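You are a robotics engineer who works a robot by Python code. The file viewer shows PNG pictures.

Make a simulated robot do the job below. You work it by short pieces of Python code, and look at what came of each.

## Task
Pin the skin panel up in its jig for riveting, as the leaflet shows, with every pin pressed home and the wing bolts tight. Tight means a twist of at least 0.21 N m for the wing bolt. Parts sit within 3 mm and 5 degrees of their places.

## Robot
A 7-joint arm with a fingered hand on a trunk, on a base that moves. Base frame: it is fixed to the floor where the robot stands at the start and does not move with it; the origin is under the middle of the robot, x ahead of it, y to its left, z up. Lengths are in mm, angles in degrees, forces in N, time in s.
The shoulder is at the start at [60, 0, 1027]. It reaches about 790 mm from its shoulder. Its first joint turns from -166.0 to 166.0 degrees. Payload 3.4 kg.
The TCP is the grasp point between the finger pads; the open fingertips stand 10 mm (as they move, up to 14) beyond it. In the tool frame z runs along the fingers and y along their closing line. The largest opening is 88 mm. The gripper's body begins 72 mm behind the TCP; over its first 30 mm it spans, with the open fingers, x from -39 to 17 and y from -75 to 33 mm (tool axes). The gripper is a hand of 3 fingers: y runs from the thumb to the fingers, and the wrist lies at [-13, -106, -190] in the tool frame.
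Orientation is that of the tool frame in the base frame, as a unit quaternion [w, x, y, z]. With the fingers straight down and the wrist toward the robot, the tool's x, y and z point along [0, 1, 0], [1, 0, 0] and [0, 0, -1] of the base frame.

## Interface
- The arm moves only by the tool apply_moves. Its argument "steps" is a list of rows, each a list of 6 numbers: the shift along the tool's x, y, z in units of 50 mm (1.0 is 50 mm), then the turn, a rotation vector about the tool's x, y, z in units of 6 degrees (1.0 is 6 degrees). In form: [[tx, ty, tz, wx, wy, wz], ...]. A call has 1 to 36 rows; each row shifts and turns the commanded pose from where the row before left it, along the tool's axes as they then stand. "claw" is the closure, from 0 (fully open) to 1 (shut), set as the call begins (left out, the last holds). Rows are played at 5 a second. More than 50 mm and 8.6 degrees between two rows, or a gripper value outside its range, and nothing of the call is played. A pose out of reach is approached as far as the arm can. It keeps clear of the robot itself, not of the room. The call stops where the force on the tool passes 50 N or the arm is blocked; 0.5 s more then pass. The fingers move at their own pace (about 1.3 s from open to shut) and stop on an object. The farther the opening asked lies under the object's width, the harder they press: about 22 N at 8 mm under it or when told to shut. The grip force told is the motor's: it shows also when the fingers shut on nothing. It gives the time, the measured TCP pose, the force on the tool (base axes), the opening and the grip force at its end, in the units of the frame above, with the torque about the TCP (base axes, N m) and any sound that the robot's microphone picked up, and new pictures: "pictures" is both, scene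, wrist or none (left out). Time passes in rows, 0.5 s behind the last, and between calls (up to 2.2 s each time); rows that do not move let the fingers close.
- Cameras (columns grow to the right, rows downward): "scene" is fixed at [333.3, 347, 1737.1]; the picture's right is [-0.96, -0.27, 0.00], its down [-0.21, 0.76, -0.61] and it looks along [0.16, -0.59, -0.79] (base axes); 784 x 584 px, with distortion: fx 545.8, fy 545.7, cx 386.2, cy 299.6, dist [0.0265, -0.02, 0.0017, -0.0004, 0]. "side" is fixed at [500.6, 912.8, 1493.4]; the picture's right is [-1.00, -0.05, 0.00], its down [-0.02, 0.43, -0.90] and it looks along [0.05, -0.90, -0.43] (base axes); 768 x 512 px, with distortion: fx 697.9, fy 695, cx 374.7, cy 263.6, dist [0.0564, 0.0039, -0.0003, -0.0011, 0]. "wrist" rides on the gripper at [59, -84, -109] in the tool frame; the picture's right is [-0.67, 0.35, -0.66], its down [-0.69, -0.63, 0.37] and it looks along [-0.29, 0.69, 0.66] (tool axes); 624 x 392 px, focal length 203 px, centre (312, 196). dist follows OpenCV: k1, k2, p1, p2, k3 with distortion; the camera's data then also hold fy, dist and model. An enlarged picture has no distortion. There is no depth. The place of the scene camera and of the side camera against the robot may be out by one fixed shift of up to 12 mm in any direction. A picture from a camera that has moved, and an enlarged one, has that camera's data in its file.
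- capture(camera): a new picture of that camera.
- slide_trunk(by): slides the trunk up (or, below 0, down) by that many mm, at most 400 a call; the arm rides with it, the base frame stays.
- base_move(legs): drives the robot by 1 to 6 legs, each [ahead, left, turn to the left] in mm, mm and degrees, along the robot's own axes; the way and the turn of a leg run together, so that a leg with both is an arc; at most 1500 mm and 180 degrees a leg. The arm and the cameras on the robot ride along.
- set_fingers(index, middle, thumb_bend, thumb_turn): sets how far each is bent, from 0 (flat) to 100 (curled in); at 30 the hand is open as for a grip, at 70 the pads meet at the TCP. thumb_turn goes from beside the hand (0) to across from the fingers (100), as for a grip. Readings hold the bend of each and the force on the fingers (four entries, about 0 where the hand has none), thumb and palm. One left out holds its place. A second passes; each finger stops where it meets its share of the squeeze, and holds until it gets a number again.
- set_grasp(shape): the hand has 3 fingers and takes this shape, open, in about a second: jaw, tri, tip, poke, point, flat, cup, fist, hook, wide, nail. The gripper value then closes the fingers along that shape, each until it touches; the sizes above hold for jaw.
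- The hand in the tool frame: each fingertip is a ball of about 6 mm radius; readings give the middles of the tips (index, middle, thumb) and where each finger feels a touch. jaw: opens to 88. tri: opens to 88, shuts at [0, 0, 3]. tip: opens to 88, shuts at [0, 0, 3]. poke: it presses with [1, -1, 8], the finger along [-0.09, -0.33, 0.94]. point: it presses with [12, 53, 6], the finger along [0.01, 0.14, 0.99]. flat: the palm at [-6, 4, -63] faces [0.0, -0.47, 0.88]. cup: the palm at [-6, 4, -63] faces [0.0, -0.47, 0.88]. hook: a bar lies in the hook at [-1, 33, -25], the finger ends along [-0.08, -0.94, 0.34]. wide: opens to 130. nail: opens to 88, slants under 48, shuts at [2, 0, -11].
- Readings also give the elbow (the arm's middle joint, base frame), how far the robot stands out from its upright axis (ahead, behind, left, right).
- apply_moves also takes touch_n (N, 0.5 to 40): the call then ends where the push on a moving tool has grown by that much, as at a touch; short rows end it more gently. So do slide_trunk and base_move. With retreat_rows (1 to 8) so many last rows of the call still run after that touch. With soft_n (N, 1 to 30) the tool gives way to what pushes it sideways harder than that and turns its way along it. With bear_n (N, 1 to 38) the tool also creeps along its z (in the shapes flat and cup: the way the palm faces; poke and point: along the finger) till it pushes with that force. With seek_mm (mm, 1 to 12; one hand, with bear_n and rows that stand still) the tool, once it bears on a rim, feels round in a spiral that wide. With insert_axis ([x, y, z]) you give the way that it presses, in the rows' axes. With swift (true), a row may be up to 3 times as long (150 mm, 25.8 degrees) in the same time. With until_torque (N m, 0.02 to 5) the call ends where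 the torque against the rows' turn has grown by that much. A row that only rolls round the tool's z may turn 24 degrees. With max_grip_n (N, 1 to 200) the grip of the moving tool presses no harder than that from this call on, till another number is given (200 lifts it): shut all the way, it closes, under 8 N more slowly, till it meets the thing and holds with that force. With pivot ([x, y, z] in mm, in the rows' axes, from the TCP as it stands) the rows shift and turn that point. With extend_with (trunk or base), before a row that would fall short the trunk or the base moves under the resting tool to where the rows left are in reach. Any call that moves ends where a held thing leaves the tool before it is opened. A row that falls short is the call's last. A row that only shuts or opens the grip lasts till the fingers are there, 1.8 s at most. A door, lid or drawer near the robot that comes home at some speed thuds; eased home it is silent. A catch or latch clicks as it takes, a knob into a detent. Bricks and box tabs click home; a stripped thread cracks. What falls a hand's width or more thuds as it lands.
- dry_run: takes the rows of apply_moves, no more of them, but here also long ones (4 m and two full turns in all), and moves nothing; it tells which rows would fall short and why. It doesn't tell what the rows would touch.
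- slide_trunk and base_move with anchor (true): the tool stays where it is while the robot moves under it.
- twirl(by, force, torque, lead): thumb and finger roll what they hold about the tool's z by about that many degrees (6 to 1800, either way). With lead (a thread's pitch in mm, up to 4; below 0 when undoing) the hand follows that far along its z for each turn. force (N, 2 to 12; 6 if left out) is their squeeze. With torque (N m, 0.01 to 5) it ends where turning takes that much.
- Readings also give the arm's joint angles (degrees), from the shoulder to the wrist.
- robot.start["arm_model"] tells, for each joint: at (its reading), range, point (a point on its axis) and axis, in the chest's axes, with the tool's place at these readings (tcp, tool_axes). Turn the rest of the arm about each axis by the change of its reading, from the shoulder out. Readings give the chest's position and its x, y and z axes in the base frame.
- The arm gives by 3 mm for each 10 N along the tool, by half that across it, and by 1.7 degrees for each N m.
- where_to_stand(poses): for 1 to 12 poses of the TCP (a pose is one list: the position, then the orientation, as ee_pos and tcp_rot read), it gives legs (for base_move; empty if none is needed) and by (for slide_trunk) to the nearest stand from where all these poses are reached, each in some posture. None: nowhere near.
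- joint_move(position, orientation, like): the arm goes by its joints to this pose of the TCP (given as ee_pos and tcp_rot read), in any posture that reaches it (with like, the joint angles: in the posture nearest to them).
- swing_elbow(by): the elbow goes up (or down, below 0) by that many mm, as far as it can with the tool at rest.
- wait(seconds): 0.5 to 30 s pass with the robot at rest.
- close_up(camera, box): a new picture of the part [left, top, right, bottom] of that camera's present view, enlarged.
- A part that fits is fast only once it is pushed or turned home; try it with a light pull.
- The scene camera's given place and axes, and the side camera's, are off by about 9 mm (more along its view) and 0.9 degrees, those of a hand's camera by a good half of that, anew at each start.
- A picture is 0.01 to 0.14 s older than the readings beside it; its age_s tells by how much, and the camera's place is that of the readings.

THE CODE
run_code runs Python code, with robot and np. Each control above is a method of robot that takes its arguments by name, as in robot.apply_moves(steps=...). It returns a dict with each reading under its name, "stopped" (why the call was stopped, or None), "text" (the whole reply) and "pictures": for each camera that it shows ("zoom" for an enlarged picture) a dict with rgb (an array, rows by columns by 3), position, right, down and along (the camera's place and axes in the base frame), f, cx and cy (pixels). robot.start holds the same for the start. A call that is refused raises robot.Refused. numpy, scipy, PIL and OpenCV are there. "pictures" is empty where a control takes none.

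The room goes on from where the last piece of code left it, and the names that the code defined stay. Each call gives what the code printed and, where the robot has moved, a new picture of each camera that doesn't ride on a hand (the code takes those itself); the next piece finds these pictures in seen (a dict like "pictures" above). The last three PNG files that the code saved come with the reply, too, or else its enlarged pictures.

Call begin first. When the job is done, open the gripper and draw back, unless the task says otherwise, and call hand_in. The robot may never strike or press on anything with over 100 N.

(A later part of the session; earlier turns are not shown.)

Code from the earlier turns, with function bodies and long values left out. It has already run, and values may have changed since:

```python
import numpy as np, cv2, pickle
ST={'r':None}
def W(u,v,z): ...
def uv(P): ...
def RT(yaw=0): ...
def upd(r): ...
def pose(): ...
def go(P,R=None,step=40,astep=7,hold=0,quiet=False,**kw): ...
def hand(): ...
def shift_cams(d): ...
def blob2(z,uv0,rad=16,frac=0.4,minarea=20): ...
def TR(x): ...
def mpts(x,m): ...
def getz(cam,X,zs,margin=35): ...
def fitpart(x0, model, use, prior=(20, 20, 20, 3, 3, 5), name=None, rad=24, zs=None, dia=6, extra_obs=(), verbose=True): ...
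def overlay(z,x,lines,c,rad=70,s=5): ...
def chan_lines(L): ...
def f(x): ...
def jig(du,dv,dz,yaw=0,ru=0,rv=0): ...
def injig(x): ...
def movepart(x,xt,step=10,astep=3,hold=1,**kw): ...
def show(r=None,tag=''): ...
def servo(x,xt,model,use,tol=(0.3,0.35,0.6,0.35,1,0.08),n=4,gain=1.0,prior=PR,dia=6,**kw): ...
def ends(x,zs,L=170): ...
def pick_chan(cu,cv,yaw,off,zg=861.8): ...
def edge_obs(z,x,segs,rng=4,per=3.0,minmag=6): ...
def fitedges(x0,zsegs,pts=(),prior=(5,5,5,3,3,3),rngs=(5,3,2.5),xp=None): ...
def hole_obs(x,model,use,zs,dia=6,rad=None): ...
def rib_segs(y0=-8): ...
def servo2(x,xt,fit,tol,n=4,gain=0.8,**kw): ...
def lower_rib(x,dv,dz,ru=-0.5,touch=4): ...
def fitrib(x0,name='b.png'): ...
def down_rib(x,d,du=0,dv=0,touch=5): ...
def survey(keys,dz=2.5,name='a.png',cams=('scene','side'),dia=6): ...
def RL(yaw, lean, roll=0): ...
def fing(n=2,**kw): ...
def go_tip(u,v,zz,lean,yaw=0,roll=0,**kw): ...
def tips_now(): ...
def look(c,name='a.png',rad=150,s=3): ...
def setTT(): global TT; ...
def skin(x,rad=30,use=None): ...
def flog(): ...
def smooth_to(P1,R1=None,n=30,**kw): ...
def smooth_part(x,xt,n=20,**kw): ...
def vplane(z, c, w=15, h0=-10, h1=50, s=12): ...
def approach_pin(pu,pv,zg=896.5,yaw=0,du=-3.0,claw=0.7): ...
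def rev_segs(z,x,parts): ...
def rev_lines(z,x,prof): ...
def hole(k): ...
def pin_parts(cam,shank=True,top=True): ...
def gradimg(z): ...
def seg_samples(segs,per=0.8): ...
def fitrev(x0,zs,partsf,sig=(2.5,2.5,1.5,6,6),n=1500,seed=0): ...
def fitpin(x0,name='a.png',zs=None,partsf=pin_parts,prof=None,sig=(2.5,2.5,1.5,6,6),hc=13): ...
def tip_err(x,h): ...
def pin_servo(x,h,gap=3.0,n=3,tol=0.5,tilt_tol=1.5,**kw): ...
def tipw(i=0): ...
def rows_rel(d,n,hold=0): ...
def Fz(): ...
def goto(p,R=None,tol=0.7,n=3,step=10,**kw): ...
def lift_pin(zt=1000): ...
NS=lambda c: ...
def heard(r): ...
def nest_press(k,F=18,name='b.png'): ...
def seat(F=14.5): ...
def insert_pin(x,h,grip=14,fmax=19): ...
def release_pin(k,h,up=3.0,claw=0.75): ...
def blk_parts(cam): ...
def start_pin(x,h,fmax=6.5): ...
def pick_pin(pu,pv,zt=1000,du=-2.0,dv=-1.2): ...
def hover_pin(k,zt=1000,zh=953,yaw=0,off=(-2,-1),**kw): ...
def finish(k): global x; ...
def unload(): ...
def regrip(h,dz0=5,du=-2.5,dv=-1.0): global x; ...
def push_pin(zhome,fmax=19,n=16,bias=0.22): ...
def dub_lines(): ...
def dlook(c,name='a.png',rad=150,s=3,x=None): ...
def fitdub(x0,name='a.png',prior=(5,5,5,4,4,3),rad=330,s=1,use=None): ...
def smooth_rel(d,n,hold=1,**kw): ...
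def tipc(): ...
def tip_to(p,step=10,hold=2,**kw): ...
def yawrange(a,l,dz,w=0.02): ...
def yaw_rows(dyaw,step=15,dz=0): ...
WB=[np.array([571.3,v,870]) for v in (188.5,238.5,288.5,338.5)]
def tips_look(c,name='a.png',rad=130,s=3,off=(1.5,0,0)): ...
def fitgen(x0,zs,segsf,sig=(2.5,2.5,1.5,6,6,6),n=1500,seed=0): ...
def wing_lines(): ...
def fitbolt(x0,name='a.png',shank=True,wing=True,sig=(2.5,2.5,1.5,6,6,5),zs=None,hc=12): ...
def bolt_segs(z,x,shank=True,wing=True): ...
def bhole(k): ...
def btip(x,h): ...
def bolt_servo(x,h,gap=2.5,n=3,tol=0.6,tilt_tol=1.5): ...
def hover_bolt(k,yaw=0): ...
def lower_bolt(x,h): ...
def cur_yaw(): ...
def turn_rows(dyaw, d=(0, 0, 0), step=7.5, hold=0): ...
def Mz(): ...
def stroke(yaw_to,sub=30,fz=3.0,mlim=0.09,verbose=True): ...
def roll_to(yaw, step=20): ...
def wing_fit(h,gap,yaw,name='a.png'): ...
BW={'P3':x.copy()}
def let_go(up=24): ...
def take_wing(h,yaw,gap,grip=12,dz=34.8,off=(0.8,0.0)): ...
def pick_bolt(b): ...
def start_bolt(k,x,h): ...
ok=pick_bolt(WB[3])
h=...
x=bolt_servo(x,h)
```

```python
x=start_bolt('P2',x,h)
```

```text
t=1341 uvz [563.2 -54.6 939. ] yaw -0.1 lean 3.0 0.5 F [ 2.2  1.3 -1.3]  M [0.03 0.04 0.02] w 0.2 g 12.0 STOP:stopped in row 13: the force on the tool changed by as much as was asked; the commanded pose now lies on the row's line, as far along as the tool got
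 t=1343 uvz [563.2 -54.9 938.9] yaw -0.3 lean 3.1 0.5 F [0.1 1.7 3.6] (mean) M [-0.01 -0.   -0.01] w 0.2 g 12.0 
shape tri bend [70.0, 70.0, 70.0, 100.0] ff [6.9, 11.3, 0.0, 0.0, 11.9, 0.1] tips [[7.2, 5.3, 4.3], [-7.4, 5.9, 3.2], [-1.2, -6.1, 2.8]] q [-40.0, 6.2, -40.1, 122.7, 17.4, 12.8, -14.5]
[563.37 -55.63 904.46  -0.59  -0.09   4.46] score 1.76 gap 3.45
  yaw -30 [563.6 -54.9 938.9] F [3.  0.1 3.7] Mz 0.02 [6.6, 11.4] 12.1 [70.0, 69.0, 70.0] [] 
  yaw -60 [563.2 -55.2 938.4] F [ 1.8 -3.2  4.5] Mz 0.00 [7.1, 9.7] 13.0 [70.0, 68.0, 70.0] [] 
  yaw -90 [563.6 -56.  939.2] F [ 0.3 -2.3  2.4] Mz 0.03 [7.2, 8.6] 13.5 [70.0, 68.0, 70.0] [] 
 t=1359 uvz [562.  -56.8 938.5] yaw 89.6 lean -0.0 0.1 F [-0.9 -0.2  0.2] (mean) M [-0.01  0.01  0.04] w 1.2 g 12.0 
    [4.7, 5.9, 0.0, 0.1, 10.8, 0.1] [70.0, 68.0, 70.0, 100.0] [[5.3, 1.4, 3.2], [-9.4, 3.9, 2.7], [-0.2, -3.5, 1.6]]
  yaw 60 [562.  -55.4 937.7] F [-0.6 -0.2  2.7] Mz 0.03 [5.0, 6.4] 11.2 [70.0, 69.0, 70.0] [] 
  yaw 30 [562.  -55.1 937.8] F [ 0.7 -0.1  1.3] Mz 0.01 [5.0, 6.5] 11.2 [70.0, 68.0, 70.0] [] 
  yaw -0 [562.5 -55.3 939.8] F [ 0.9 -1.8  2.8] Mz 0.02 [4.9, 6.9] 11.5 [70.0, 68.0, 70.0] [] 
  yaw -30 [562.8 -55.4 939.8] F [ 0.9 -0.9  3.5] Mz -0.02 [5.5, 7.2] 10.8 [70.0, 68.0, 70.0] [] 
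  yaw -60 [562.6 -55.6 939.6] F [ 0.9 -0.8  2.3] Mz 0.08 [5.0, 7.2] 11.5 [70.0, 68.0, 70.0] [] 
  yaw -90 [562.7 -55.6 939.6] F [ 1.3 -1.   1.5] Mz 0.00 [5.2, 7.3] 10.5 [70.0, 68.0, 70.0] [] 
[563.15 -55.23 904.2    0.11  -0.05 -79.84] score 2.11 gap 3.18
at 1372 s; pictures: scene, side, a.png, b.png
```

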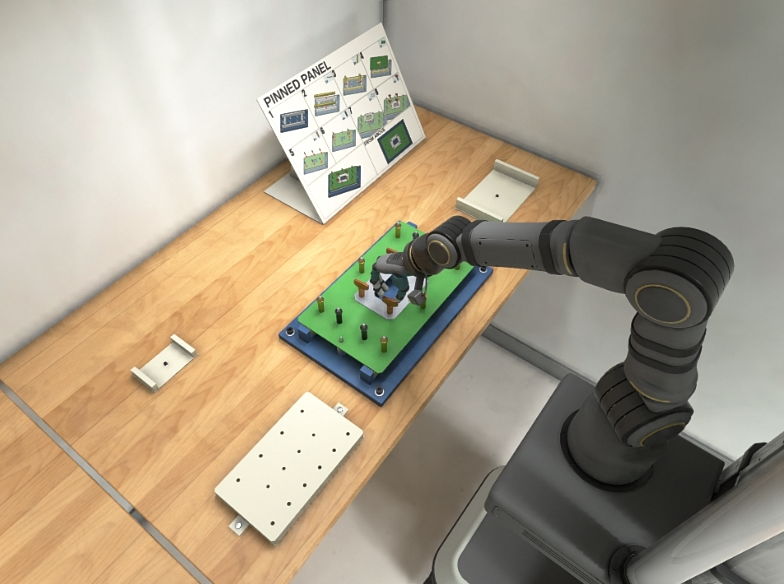

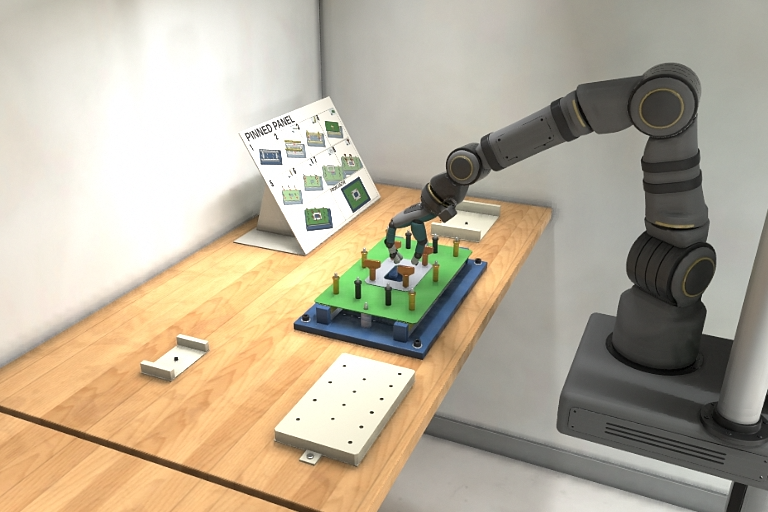

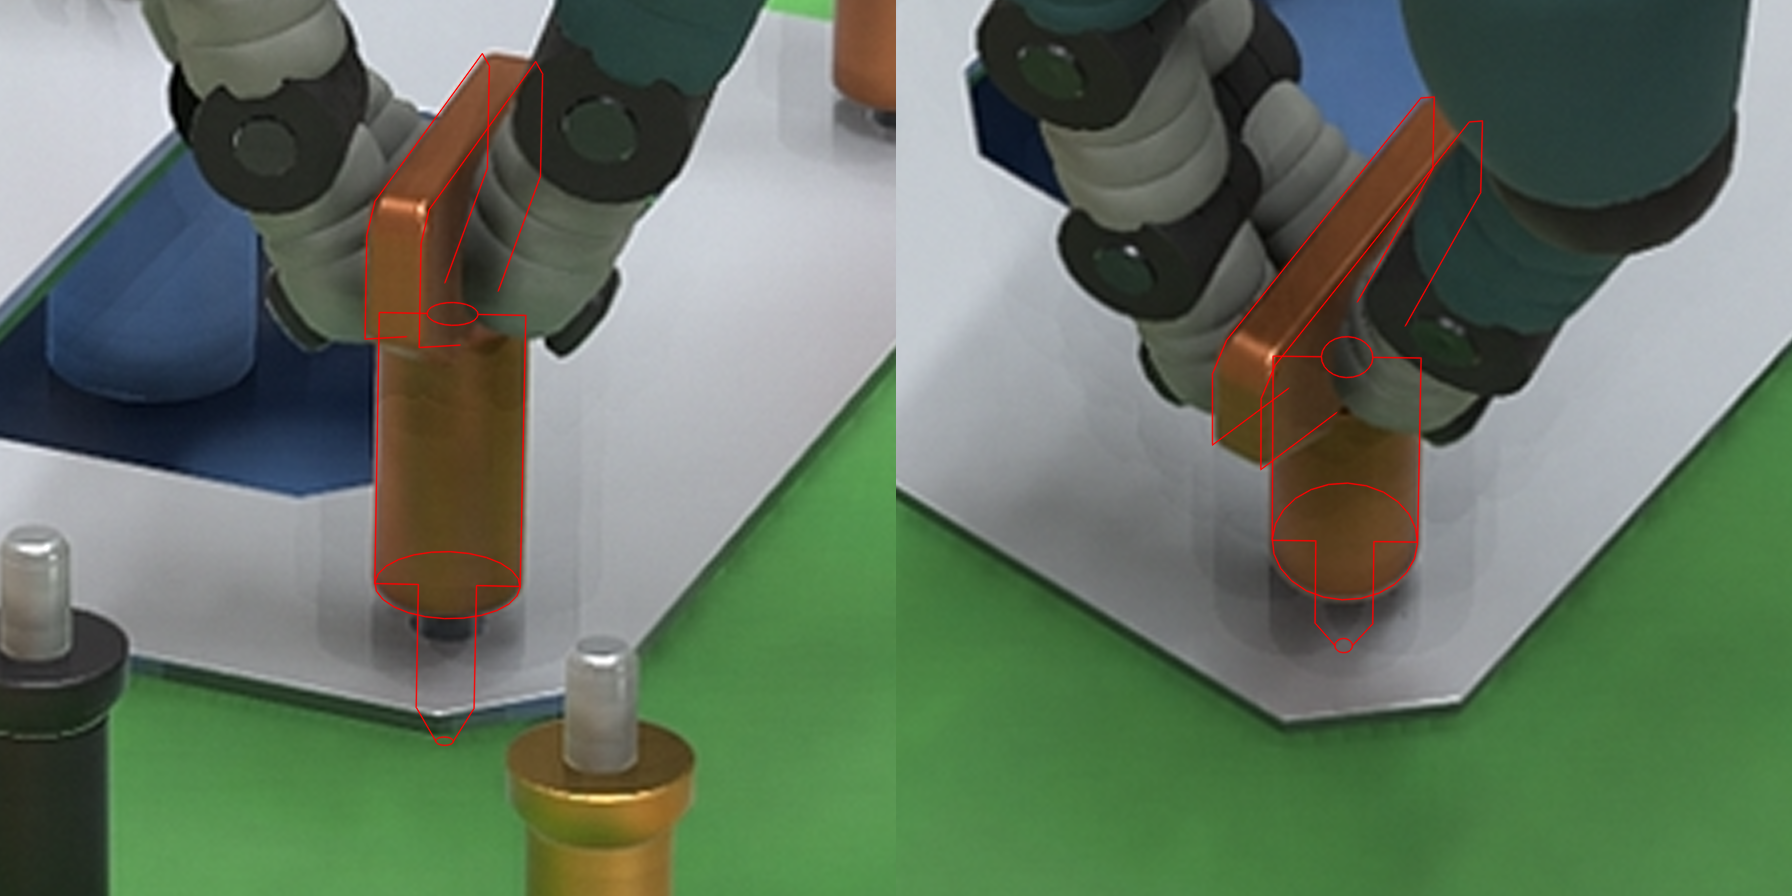

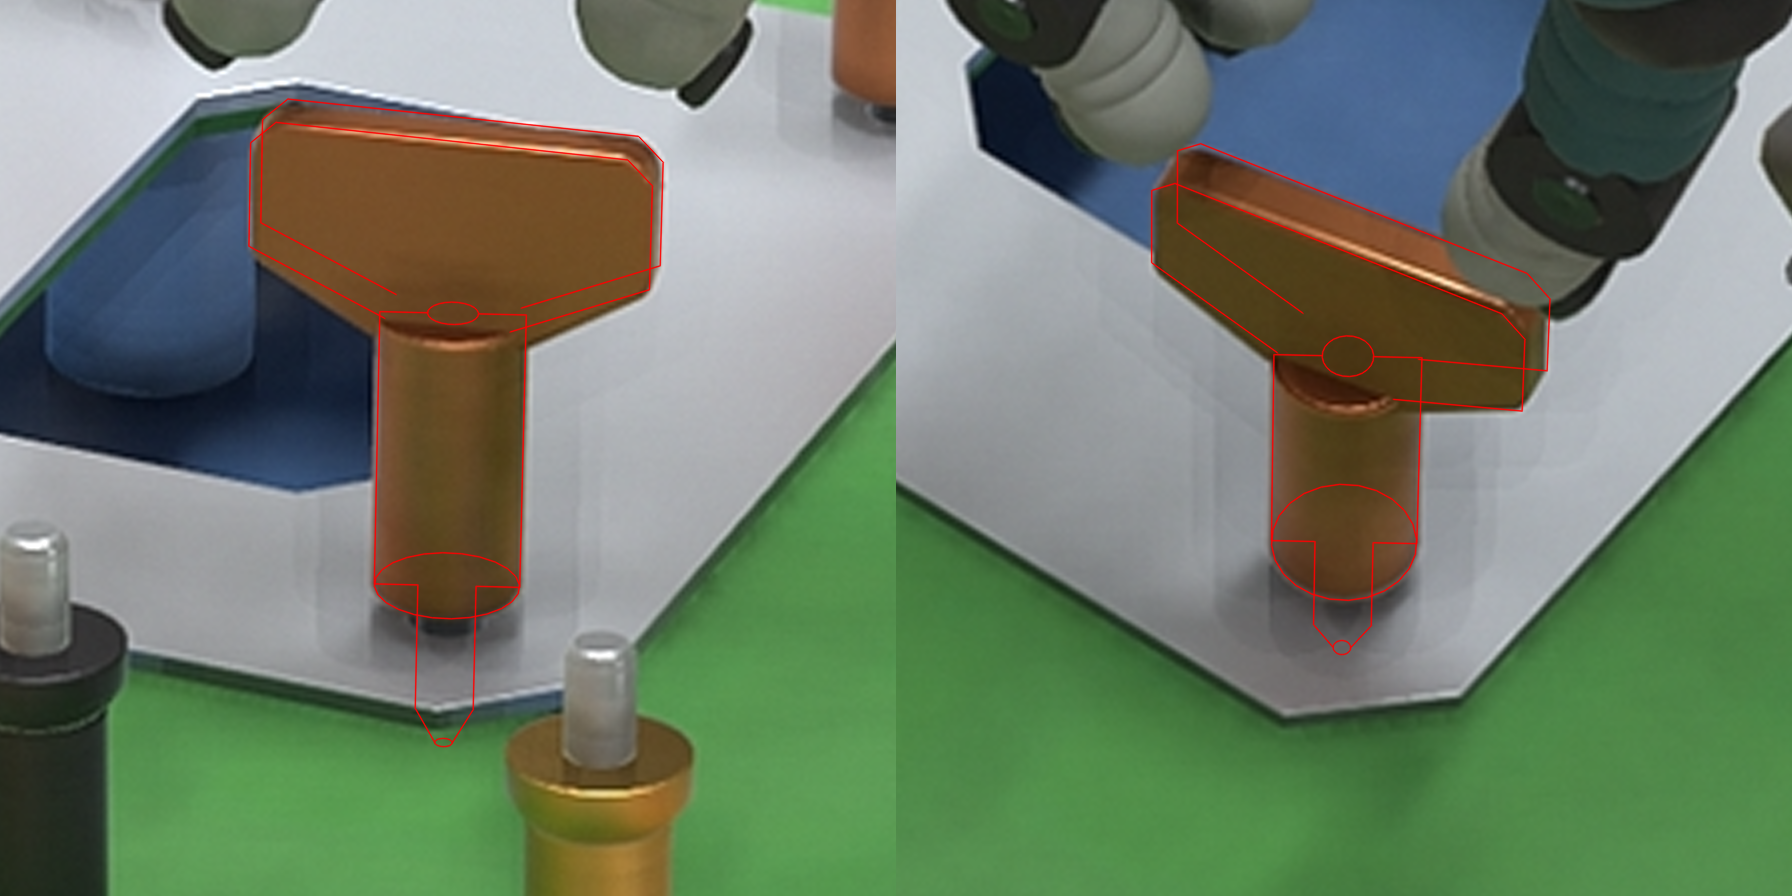

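```python
def goto_bolt(k,z=968):
    h=bhole(k); P=uv(pose()[0])
    if np.hypot(P[0]-h[0],P[1]-h[1])>6:
        go(W(P[0],P[1],max(z,P[2])),quiet=True,claw=0.78)
        go(W(h[0]-0.8,h[1],z),RT(0),step=20,hold=1,quiet=True)
    return h
def run_down(k,n,verbose=False):
    h=goto_bolt(k); gap=BW[k][2]-h[2]; wy=BW[k][5]
    for i in range(n):
        y0=(wy+180-20)%180+20          # 20..200
        if y0>110: y0-=180
        if not take_wing(h,y0,max(gap,0)): print('no grip'); return False
        ok=stroke(-90,verbose=verbose)
        print(k,'stroke',i,'from %.0f to %.0f'%(y0,cur_yaw()),'F',Fz().round(1),'Mz %.2f'%Mz(),ST['r']['finger forces'],heard(ST['r']),(ST['r']['stopped'] or '')[:100])
        if not ok: return False
        gap-=0.8*(y0+90)/360; wy=-86
        let_go()
    roll_to(0); BW[k]=wing_fit(h,gap,wy,name='b.png')
    return True
ok=run_down('P2',3); print(ok)
```

```text
t=1379 uvz [561.2 -55.4 937.9] yaw 100.1 lean -0.3 0.0 F [-0.5  0.8  0.2] (mean) M [ 0.04 -0.    0.05] w 1.2 g 12.2 
    [5.4, 5.7, 0.0, 0.0, 10.2, 0.0] [70.0, 70.0, 69.0, 100.0] [[6.7, 1.6, 3.3], [-7.9, 2.4, 2.4], [0.7, -3.0, 2.6]]
P2 stroke 0 from 100 to -90 F [ 1.2 -2.3  3. ] Mz 0.05 [6.3, 8.1, 0.0, 0.1, 12.2, 0.0] [] 
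 t=1400 uvz [561.7 -53.9 937.7] yaw 94.2 lean -0.1 0.1 F [-0.5  0.2 -0.1] (mean) M [ 0.03  0.   -0.06] w 0.0 g 12.1 
    [8.2, 4.4, 0.1, 0.1, 11.5, 0.1] [68.0, 70.0, 68.0, 100.0] [[9.2, 1.4, 4.6], [-6.8, 1.2, 2.6], [0.9, -3.9, 1.6]]
P2 stroke 1 from 94 to -90 F [-0.4 -1.4  2.6] Mz 0.04 [6.9, 6.5, 0.0, 0.0, 11.5, 0.0] [] 
 t=1421 uvz [560.4 -55.9 939.4] yaw 94.3 lean -0.2 0.1 F [-0.   0.3  0. ] (mean) M [0.   0.   0.04] w 0.7 g 12.5 
    [4.8, 6.3, 0.1, 0.1, 10.9, 0.0] [70.0, 70.0, 69.0, 100.0] [[7.7, 1.5, 2.9], [-8.0, 2.4, 4.4], [-0.3, -2.8, 1.0]]
P2 stroke 2 from 94 to -90 F [-0.3 -1.2  2.7] Mz 0.05 [5.2, 7.6, 0.1, 0.1, 11.9, 0.0] [] 
[563.21 -55.22 902.4    0.07   0.33 -87.21] score 2.14 gap 1.39
True
at 1435 s; pictures: scene, side, b.png
```

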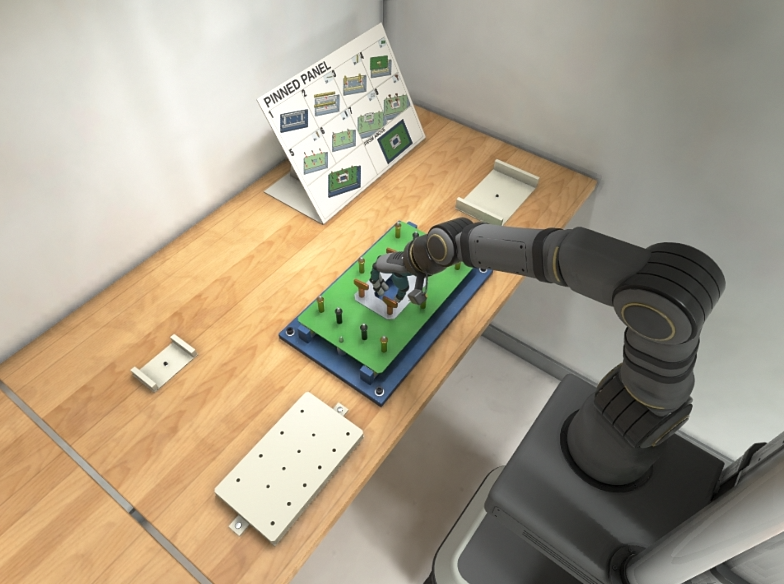

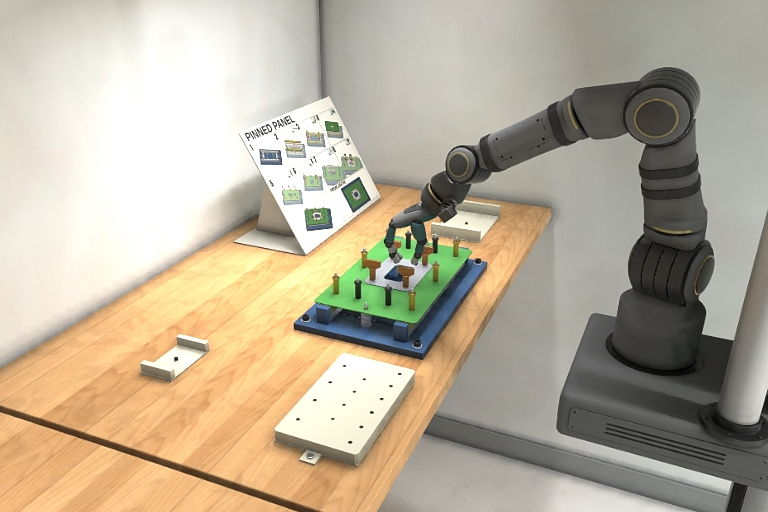

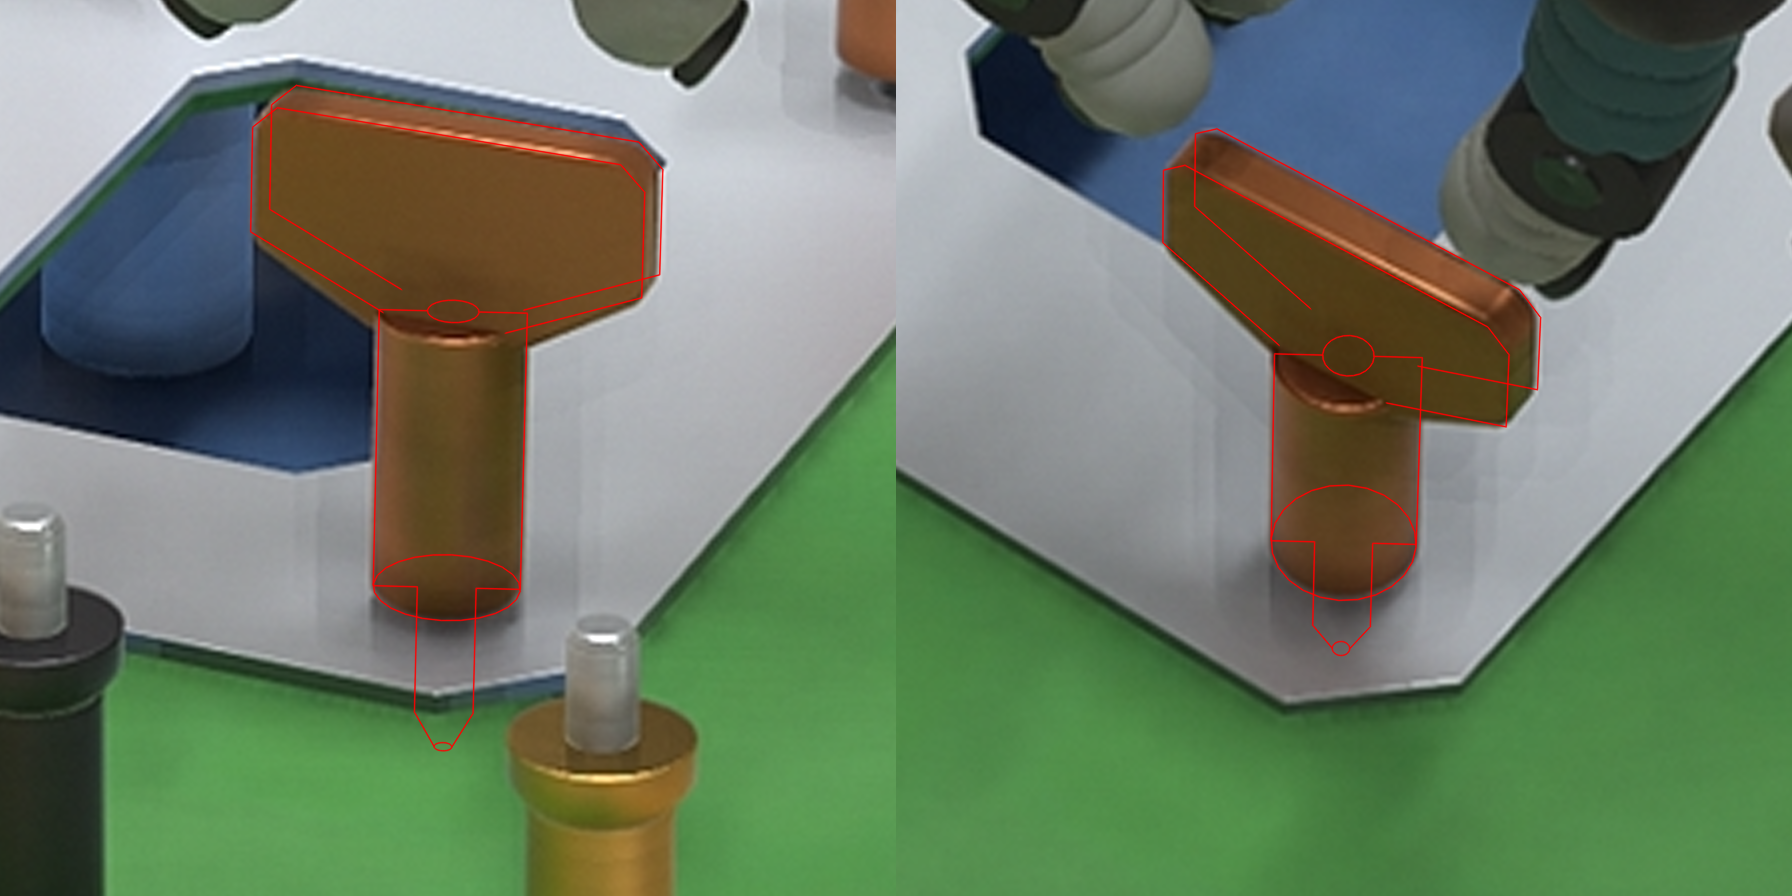

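```python
ok=run_down('P2',3,verbose=True); print(ok)
```

```text
t=1441 uvz [562.4 -55.1 936.6] yaw 92.9 lean 0.0 0.0 F [-0.5 -0.2 -0.1] (mean) M [ 0.05 -0.02  0.01] w 1.0 g 12.1 
    [5.0, 5.4, 0.1, 0.0, 11.2, 0.0] [70.0, 70.0, 69.0, 100.0] [[7.5, 2.2, 2.9], [-7.7, 1.7, 2.6], [0.2, -3.6, 2.0]]
  yaw 63 [562.7 -55.1 936.4] F [-1.1 -0.2  0.7] Mz 0.04 [4.6, 6.5] 11.3 [70.0, 70.0, 69.0] [] 
  yaw 33 [562.9 -55.2 936.2] F [ 0.2 -0.2  1.6] Mz 0.01 [4.3, 6.9] 11.5 [71.0, 70.0, 69.0] [] 
  yaw 3 [563.5 -55.6 937.4] F [ 0.6 -1.4  1.3] Mz 0.02 [4.5, 7.5] 11.1 [71.0, 70.0, 70.0] [] 
  yaw -27 [563.3 -56.2 937.5] F [ 1.6 -3.   0.8] Mz 0.03 [5.1, 8.8] 10.9 [71.0, 69.0, 70.0] [] 
  yaw -57 [563.8 -57.  936.8] F [-1.7 -2.5  3.2] Mz -0.01 [5.0, 7.6] 11.9 [71.0, 69.0, 69.0] [] 
  yaw -87 [562.4 -57.7 936.8] F [ 0.4 -2.4  2.5] Mz 0.04 [5.4, 7.4] 11.8 [70.0, 69.0, 69.0] [] 
P2 stroke 0 from 93 to -87 F [ 0.4 -2.4  2.5] Mz 0.04 [5.4, 7.4, 0.0, 0.0, 11.8, 0.0] [] 
 t=1460 uvz [561.7 -54.1 937.3] yaw 94.1 lean 0.1 0.2 F [-0.2  0.3  0.1] (mean) M [ 0.07 -0.02  0.  ] w 0.2 g 12.1 
    [3.5, 8.8, 0.0, 0.1, 11.0, 0.1] [70.0, 69.0, 69.0, 100.0] [[7.3, 0.4, 3.5], [-5.7, 2.7, 6.1], [0.0, -2.4, 2.2]]
  yaw 64 [562.1 -54.1 936.8] F [3.1 1.2 3. ] Mz -0.02 [3.7, 10.8] 11.1 [70.0, 69.0, 69.0] [] 
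  yaw 34 [564.1 -56.  936.9] F [ 5.1 -0.5  1.3] Mz 0.05 [3.1, 15.3] 10.7 [71.0, 67.0, 70.0] [] 
  yaw 4 [561.9 -55.3 936.5] F [ 1.7 -0.3  1.4] Mz -0.01 [5.0, 7.9] 11.2 [70.0, 70.0, 70.0] [] 
  yaw -26 [562.2 -55.4 936.5] F [ 0.6 -0.9  1. ] Mz 0.05 [4.3, 8.2] 11.9 [70.0, 70.0, 70.0] [] 
  yaw -56 [562.4 -55.7 936.1] F [ 0.1 -1.6  2.3] Mz -0.02 [4.7, 9.2] 11.0 [70.0, 70.0, 70.0] [] 
  yaw -86 [564.1 -56.7 936.2] F [ 0.3 -2.8  0.6] Mz 0.03 [4.8, 9.1] 11.1 [70.0, 69.0, 70.0] [] 
  yaw -90 [563.8 -56.9 935.9] F [ 2.5 -2.3  2.7] Mz 0.00 [4.8, 8.9] 11.8 [70.0, 70.0, 70.0] [] 
P2 stroke 1 from 94 to -90 F [ 2.5 -2.3  2.7] Mz 0.00 [4.8, 8.9, 0.1, 0.0, 11.8, 0.1] [] 
 t=1480 uvz [561.9 -55.8 938.5] yaw 94.2 lean -0.2 0.3 F [-0.2  1.2  0.1] (mean) M [ 0.03 -0.03  0.01] w 3.1 g 11.2 
    [4.9, 6.9, 0.1, 0.0, 9.9, 0.1] [70.0, 69.0, 69.0, 100.0] [[8.1, 2.2, 3.4], [-8.3, 3.4, 3.2], [-0.5, -2.2, 2.4]]
  yaw 64 [561.5 -55.8 938.2] F [1.3 0.3 0.6] Mz 0.01 [4.0, 7.3] 10.7 [70.0, 70.0, 69.0] [] 
  yaw 34 [561.9 -57.3 938.5] F [0.5 1.7 1.7] Mz 0.02 [4.5, 7.1] 11.0 [70.0, 70.0, 69.0] [] 
  yaw 4 [561.9 -56.8 938.5] F [-1.5 -0.1  3.1] Mz 0.02 [3.6, 7.5] 12.0 [71.0, 69.0, 69.0] [] 
  yaw -26 [561.6 -57.  937.2] F [-2.1  1.   2.3] Mz 0.01 [2.9, 6.5] 11.8 [70.0, 69.0, 69.0] [] 
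  yaw -56 [561.8 -56.7 936.5] F [-1.8  0.8  2.6] Mz 0.02 [3.2, 7.2] 11.3 [70.0, 69.0, 69.0] [] 
  yaw -86 [561.  -55.8 936.5] F [-0.9  0.1  3.2] Mz 0.05 [3.6, 7.6] 10.7 [70.0, 69.0, 69.0] [] 
  yaw -90 [560.9 -55.7 936.4] F [-0.9  0.1  3. ] Mz 0.04 [3.3, 7.1] 10.6 [70.0, 69.0, 69.0] [] 
P2 stroke 2 from 94 to -90 F [-0.9  0.1  3. ] Mz 0.04 [3.3, 7.1, 0.0, 0.0, 10.6, 0.0] [] 
[563.13 -55.06 900.92  -0.11   0.61 -91.68] score 2.31 gap -0.09
True
at 1495 s; pictures: scene, side, b.png
```

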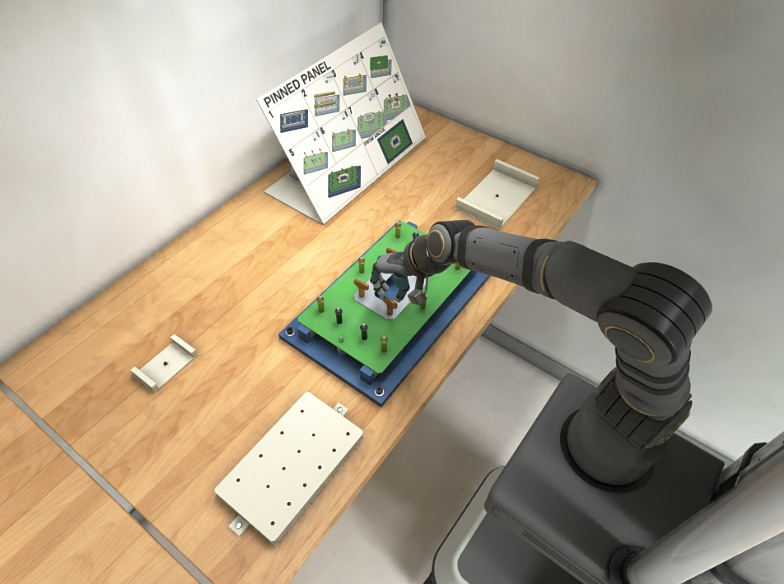

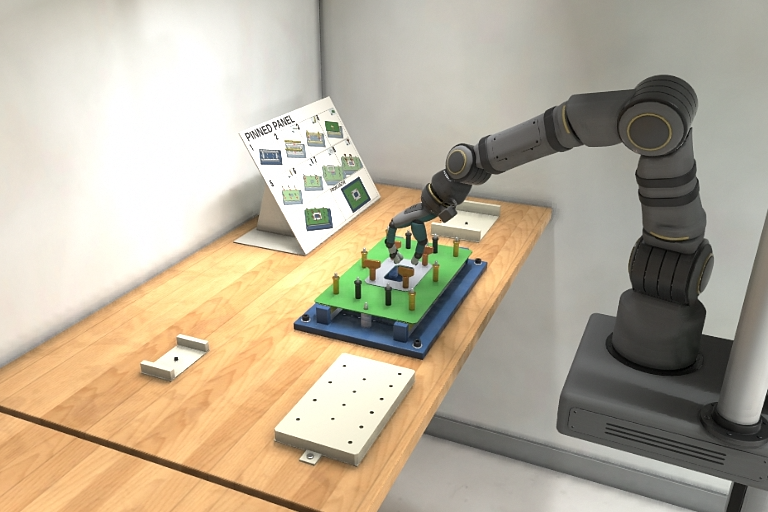

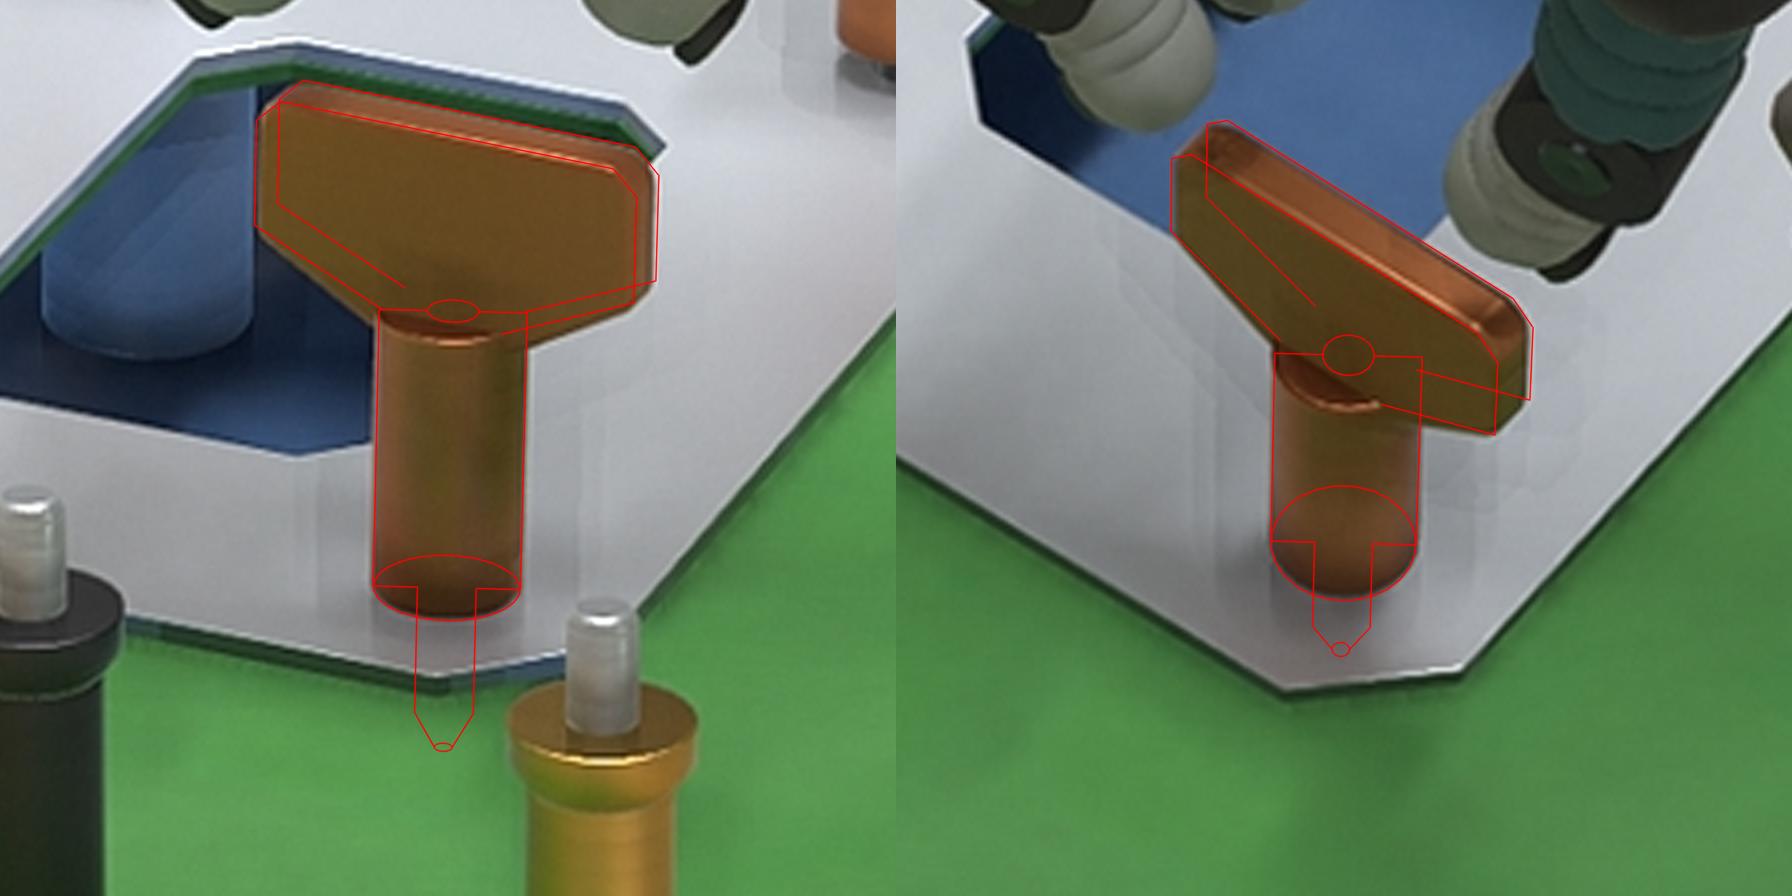

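```python
def run_down(k,n,verbose=False):
    h=goto_bolt(k); gap=BW[k][2]-h[2]; wy=BW[k][5]
    for i in range(n):
        y0=(wy+180-20)%180+20          # 20..200
        if y0>110: y0-=180
        if not take_wing(h,y0,max(gap,0),dz=34.5): print('no grip'); return False
        ok=stroke(-90,verbose=verbose)
        print(k,'stroke',i,'from %.0f to %.0f'%(y0,cur_yaw()),'F',Fz().round(1),'Mz %.2f'%Mz(),ST['r']['finger forces'],heard(ST['r']),(ST['r']['stopped'] or '')[:100])
        if not ok: return False
        gap-=1.0*(y0+90)/360; wy=cur_yaw()+2
        let_go()
    roll_to(0); BW[k]=wing_fit(h,gap,wy,name='b.png'); hand()
    return True
hand()
ok=run_down('P3',4); print(ok)
```

```text
shape tri bend [61.0, 61.0, 61.0, 100.0] ff [0.1, 0.0, 0.0, 0.0, 0.1, 0.1] tips [[6.8, 16.2, 3.1], [-7.0, 14.9, 3.7], [0.0, -15.8, 1.9]] q [-75.9, 18.1, -81.9, 118.0, 41.9, 26.9, -33.0]
 t=1505 uvz [ 631.6 -158.9  935.9] yaw 97.1 lean -0.0 -0.4 F [-0.3  0.3  0.1] (mean) M [ 0.02 -0.02  0.05] w 0.0 g 11.5 
    [5.7, 5.8, 0.0, 0.1, 11.6, 0.1] [70.0, 70.0, 70.0, 100.0] [[6.6, 1.1, 3.9], [-7.3, 1.5, 4.5], [-0.7, -3.9, 2.8]]
P3 stroke 0 from 97 to -90 F [-1.7  0.2  3.2] Mz 0.03 [5.6, 7.0, 0.0, 0.1, 15.6, 0.0] [] 
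 t=1526 uvz [ 632.  -158.8  936.6] yaw 92.2 lean 0.1 0.0 F [-0.3  0.5  0. ] (mean) M [ 0.02 -0.   -0.01] w 1.5 g 12.0 
    [7.3, 4.5, 0.1, 0.1, 11.1, 0.1] [70.0, 70.0, 68.0, 100.0] [[8.2, 0.5, 2.8], [-7.9, 2.1, 3.0], [-0.3, -4.3, 2.7]]
P3 stroke 1 from 92 to -88 F [-4.6 -0.5  2. ] Mz 0.01 [5.2, 6.4, 0.0, 0.0, 11.7, 0.1] [] 
 t=1547 uvz [ 631.3 -156.8  936.9] yaw 93.6 lean 0.1 -0.1 F [-0.6  1.9  0.2] (mean) M [ 0.01  0.   -0.07] w 0.1 g 11.7 
    [9.9, 4.6, 0.0, 0.0, 11.0, 0.1] [67.0, 70.0, 68.0, 100.0] [[7.8, 0.5, 3.5], [-6.9, 2.1, 2.6], [-0.3, -3.8, 1.6]]
P3 stroke 2 from 94 to -90 F [-3.2 -2.4  2.4] Mz 0.01 [7.4, 5.1, 0.0, 0.0, 11.7, 0.1] [] 
 t=1568 uvz [ 629.8 -157.9  936.4] yaw 91.6 lean 0.1 0.1 F [0.1 0.  0.2] (mean) M [-0.01 -0.    0.  ] w 1.8 g 11.4 
    [3.5, 6.8, 0.1, 0.0, 10.6, 0.0] [71.0, 69.0, 68.0, 100.0] [[5.7, 0.6, 1.8], [-7.5, 2.0, 3.9], [1.4, -4.9, 2.4]]
P3 stroke 3 from 92 to -88 F [-3.5 -3.2  2. ] Mz -0.06 [4.1, 17.6, 0.1, 0.0, 11.4, 0.0] [] 
[ 631.64 -159.11  901.24   -0.04    0.61  -83.57] score 2.00 gap 0.20
shape tri bend [62.0, 61.0, 61.0, 100.0] ff [0.0, 0.1, 0.0, 0.0, 0.0, 0.0] tips [[6.3, 15.1, 3.3], [-7.2, 15.8, 4.1], [0.2, -17.7, 2.0]] q [-33.5, 32.9, -60.2, 96.7, 61.3, 41.0, -53.9]
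True
at 1581 s; pictures: scene, side, b.png
```

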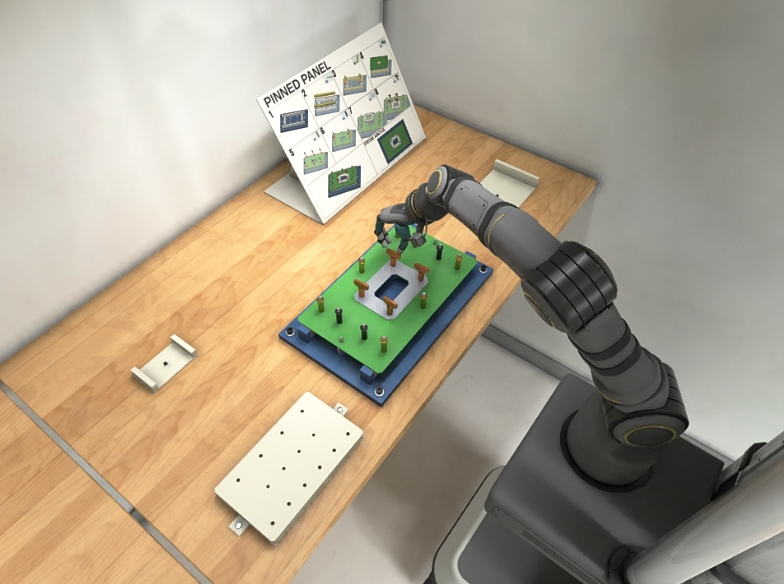

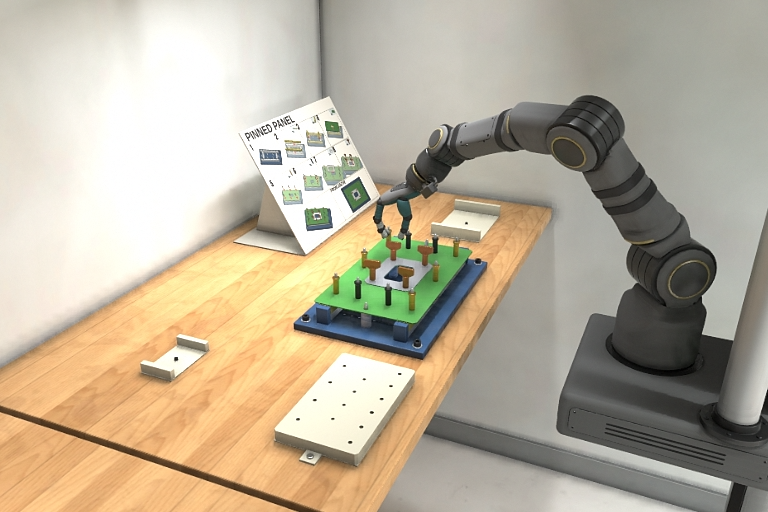

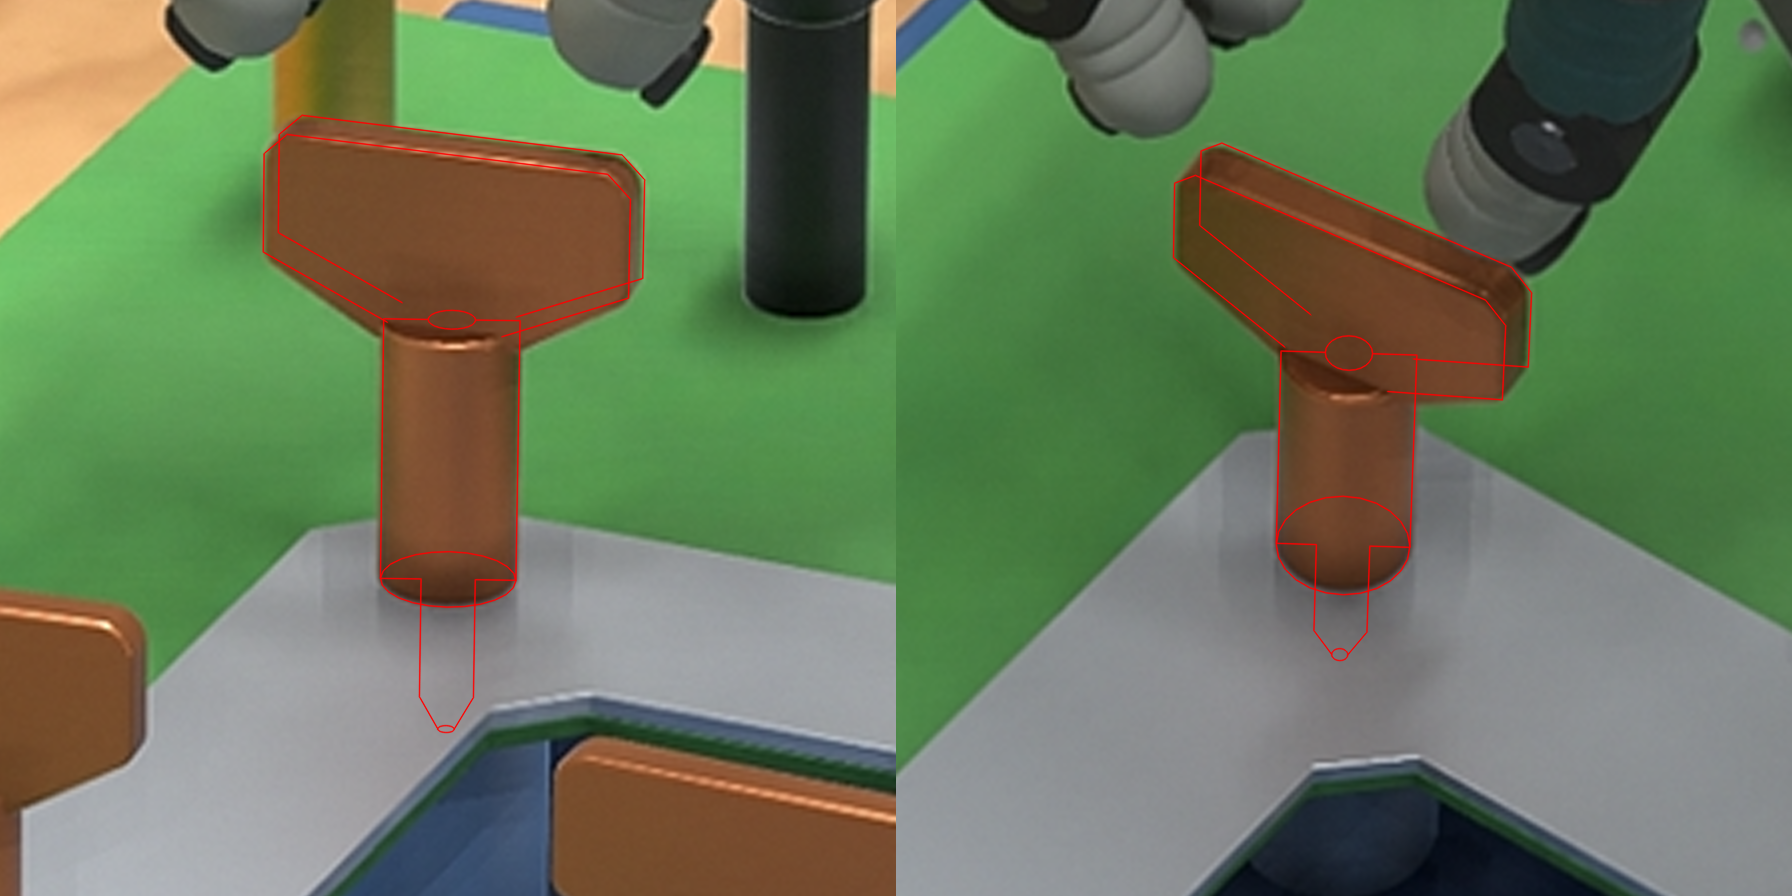

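```python
goto_bolt('P1'); print(ST['r'].get('elbow'))
r=upd(robot.swing_elbow(by=40)); print(r['text'][:300]); hand(); print(r.get('elbow'))
ok=run_down('P1',5); print(ok)
```

```text
[236.7, -60.4, 1238.3]
clock: 1585.1
ee_pos: [568.7, -279.2, 970.2]
tcp_rot: [-0.003, 0.823, 0.568, 0.0]
ft_force: [0.5, -0.1, -0.6]
moment: [0.0, 0.0, 0.01]
grip_width: 19.8
grasp_force: 0.0
shape: tri
bend: [62.0, 61.0, 61.0, 100.0]
finger forces: [0.1, 0.1, 0.1, 0.0, 0.0, 0.1]
fingertips: [[6.3, 15.1, 3.3], [-7.2, 15.8
shape tri bend [62.0, 61.0, 61.0, 100.0] ff [0.1, 0.1, 0.1, 0.0, 0.0, 0.1] tips [[6.3, 15.1, 3.3], [-7.2, 15.8, 4.1], [0.2, -17.7, 2.0]] q [-26.2, 18.9, -29.8, 99.2, 20.7, 28.6, -15.2]
[204.0, -121.5, 1264.2]
 t=1592 uvz [630.9 -55.5 938.6] yaw 95.6 lean 0.4 0.1 F [-0.4  0.4  0.2] (mean) M [ 0.02 -0.02  0.02] w 3.0 g 11.6 
    [4.7, 6.6, 0.0, 0.0, 10.5, 0.0] [70.0, 70.0, 68.0, 100.0] [[6.7, 2.0, 3.2], [-8.7, 2.2, 3.9], [0.2, -2.9, 2.2]]
P1 stroke 0 from 95 to -90 F [-2.  -1.8  0.7] Mz 0.07 [4.8, 8.1, 0.0, 0.0, 10.5, 0.0] [] 
 t=1612 uvz [630.6 -55.3 938. ] yaw 92.6 lean 0.0 -0.1 F [-0.2  1.3  0.4] (mean) M [ 0.02 -0.02  0.04] w 2.8 g 11.9 
    [5.2, 5.9, 0.0, 0.1, 9.3, 0.0] [70.0, 70.0, 67.0, 100.0] [[6.4, 1.3, 2.0], [-7.8, 2.4, 3.8], [0.4, -3.8, 2.4]]
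P1 stroke 1 from 92 to -88 F [-1.3 -2.2  2. ] Mz 0.01 [5.4, 7.1, 0.0, 0.0, 9.8, 0.0] [] 
 t=1632 uvz [629.8 -54.7 937.3] yaw 94.5 lean 0.1 -0.1 F [-0.8  1.2  0.2] (mean) M [-0.02 -0.02  0.04] w 0.0 g 11.8 
    [6.0, 6.7, 0.0, 0.1, 10.6, 0.0] [70.0, 69.0, 69.0, 100.0] [[6.0, 1.5, 4.5], [-7.7, 3.3, 3.7], [0.3, -3.3, 1.8]]
P1 stroke 2 from 94 to -90 F [-1.6 -0.4  1.7] Mz 0.05 [5.2, 6.8, 0.0, 0.1, 11.8, 0.0] [] 
 t=1652 uvz [630.2 -55.1 935.9] yaw 92.1 lean 0.1 -0.1 F [-0.7  1.   0.2] (mean) M [ 0.03 -0.01  0.03] w 0.2 g 12.1 
    [5.8, 6.5, 0.0, 0.0, 10.5, 0.1] [70.0, 69.0, 69.0, 100.0] [[5.7, 0.9, 3.9], [-8.0, 2.8, 4.3], [0.0, -3.2, 2.0]]
P1 stroke 3 from 92 to -88 F [-2.3 -1.2  1.8] Mz 0.04 [6.0, 6.9, 0.0, 0.0, 12.3, 0.0] [] 
 t=1671 uvz [629.2 -56.5 937.1] yaw 94.4 lean -0.2 0.2 F [-0.4  1.5  0. ] (mean) M [ 0.05 -0.02  0.01] w 0.8 g 12.5 
    [6.2, 6.1, 0.1, 0.0, 9.8, 0.1] [70.0, 69.0, 69.0, 100.0] [[7.9, 2.0, 2.8], [-7.9, 4.5, 2.4], [0.5, -4.0, 1.9]]
P1 stroke 4 from 94 to -90 F [-0.7 -0.1  2.8] Mz 0.03 [6.4, 6.0, 0.0, 0.0, 12.4, 0.0] [] 
[631.3  -55.01 901.5   -0.15   0.52 -79.29] score 2.06 gap 0.35
shape tri bend [62.0, 61.0, 61.0, 100.0] ff [0.0, 0.1, 0.0, 0.1, 0.0, 0.1] tips [[8.2, 14.9, 3.1], [-6.7, 15.0, 3.8], [0.0, -16.2, 1.9]] q [-44.6, 25.7, -52.5, 100.3, 39.5, 30.4, -28.0]
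True
at 1686 s; pictures: scene, side, b.png
```

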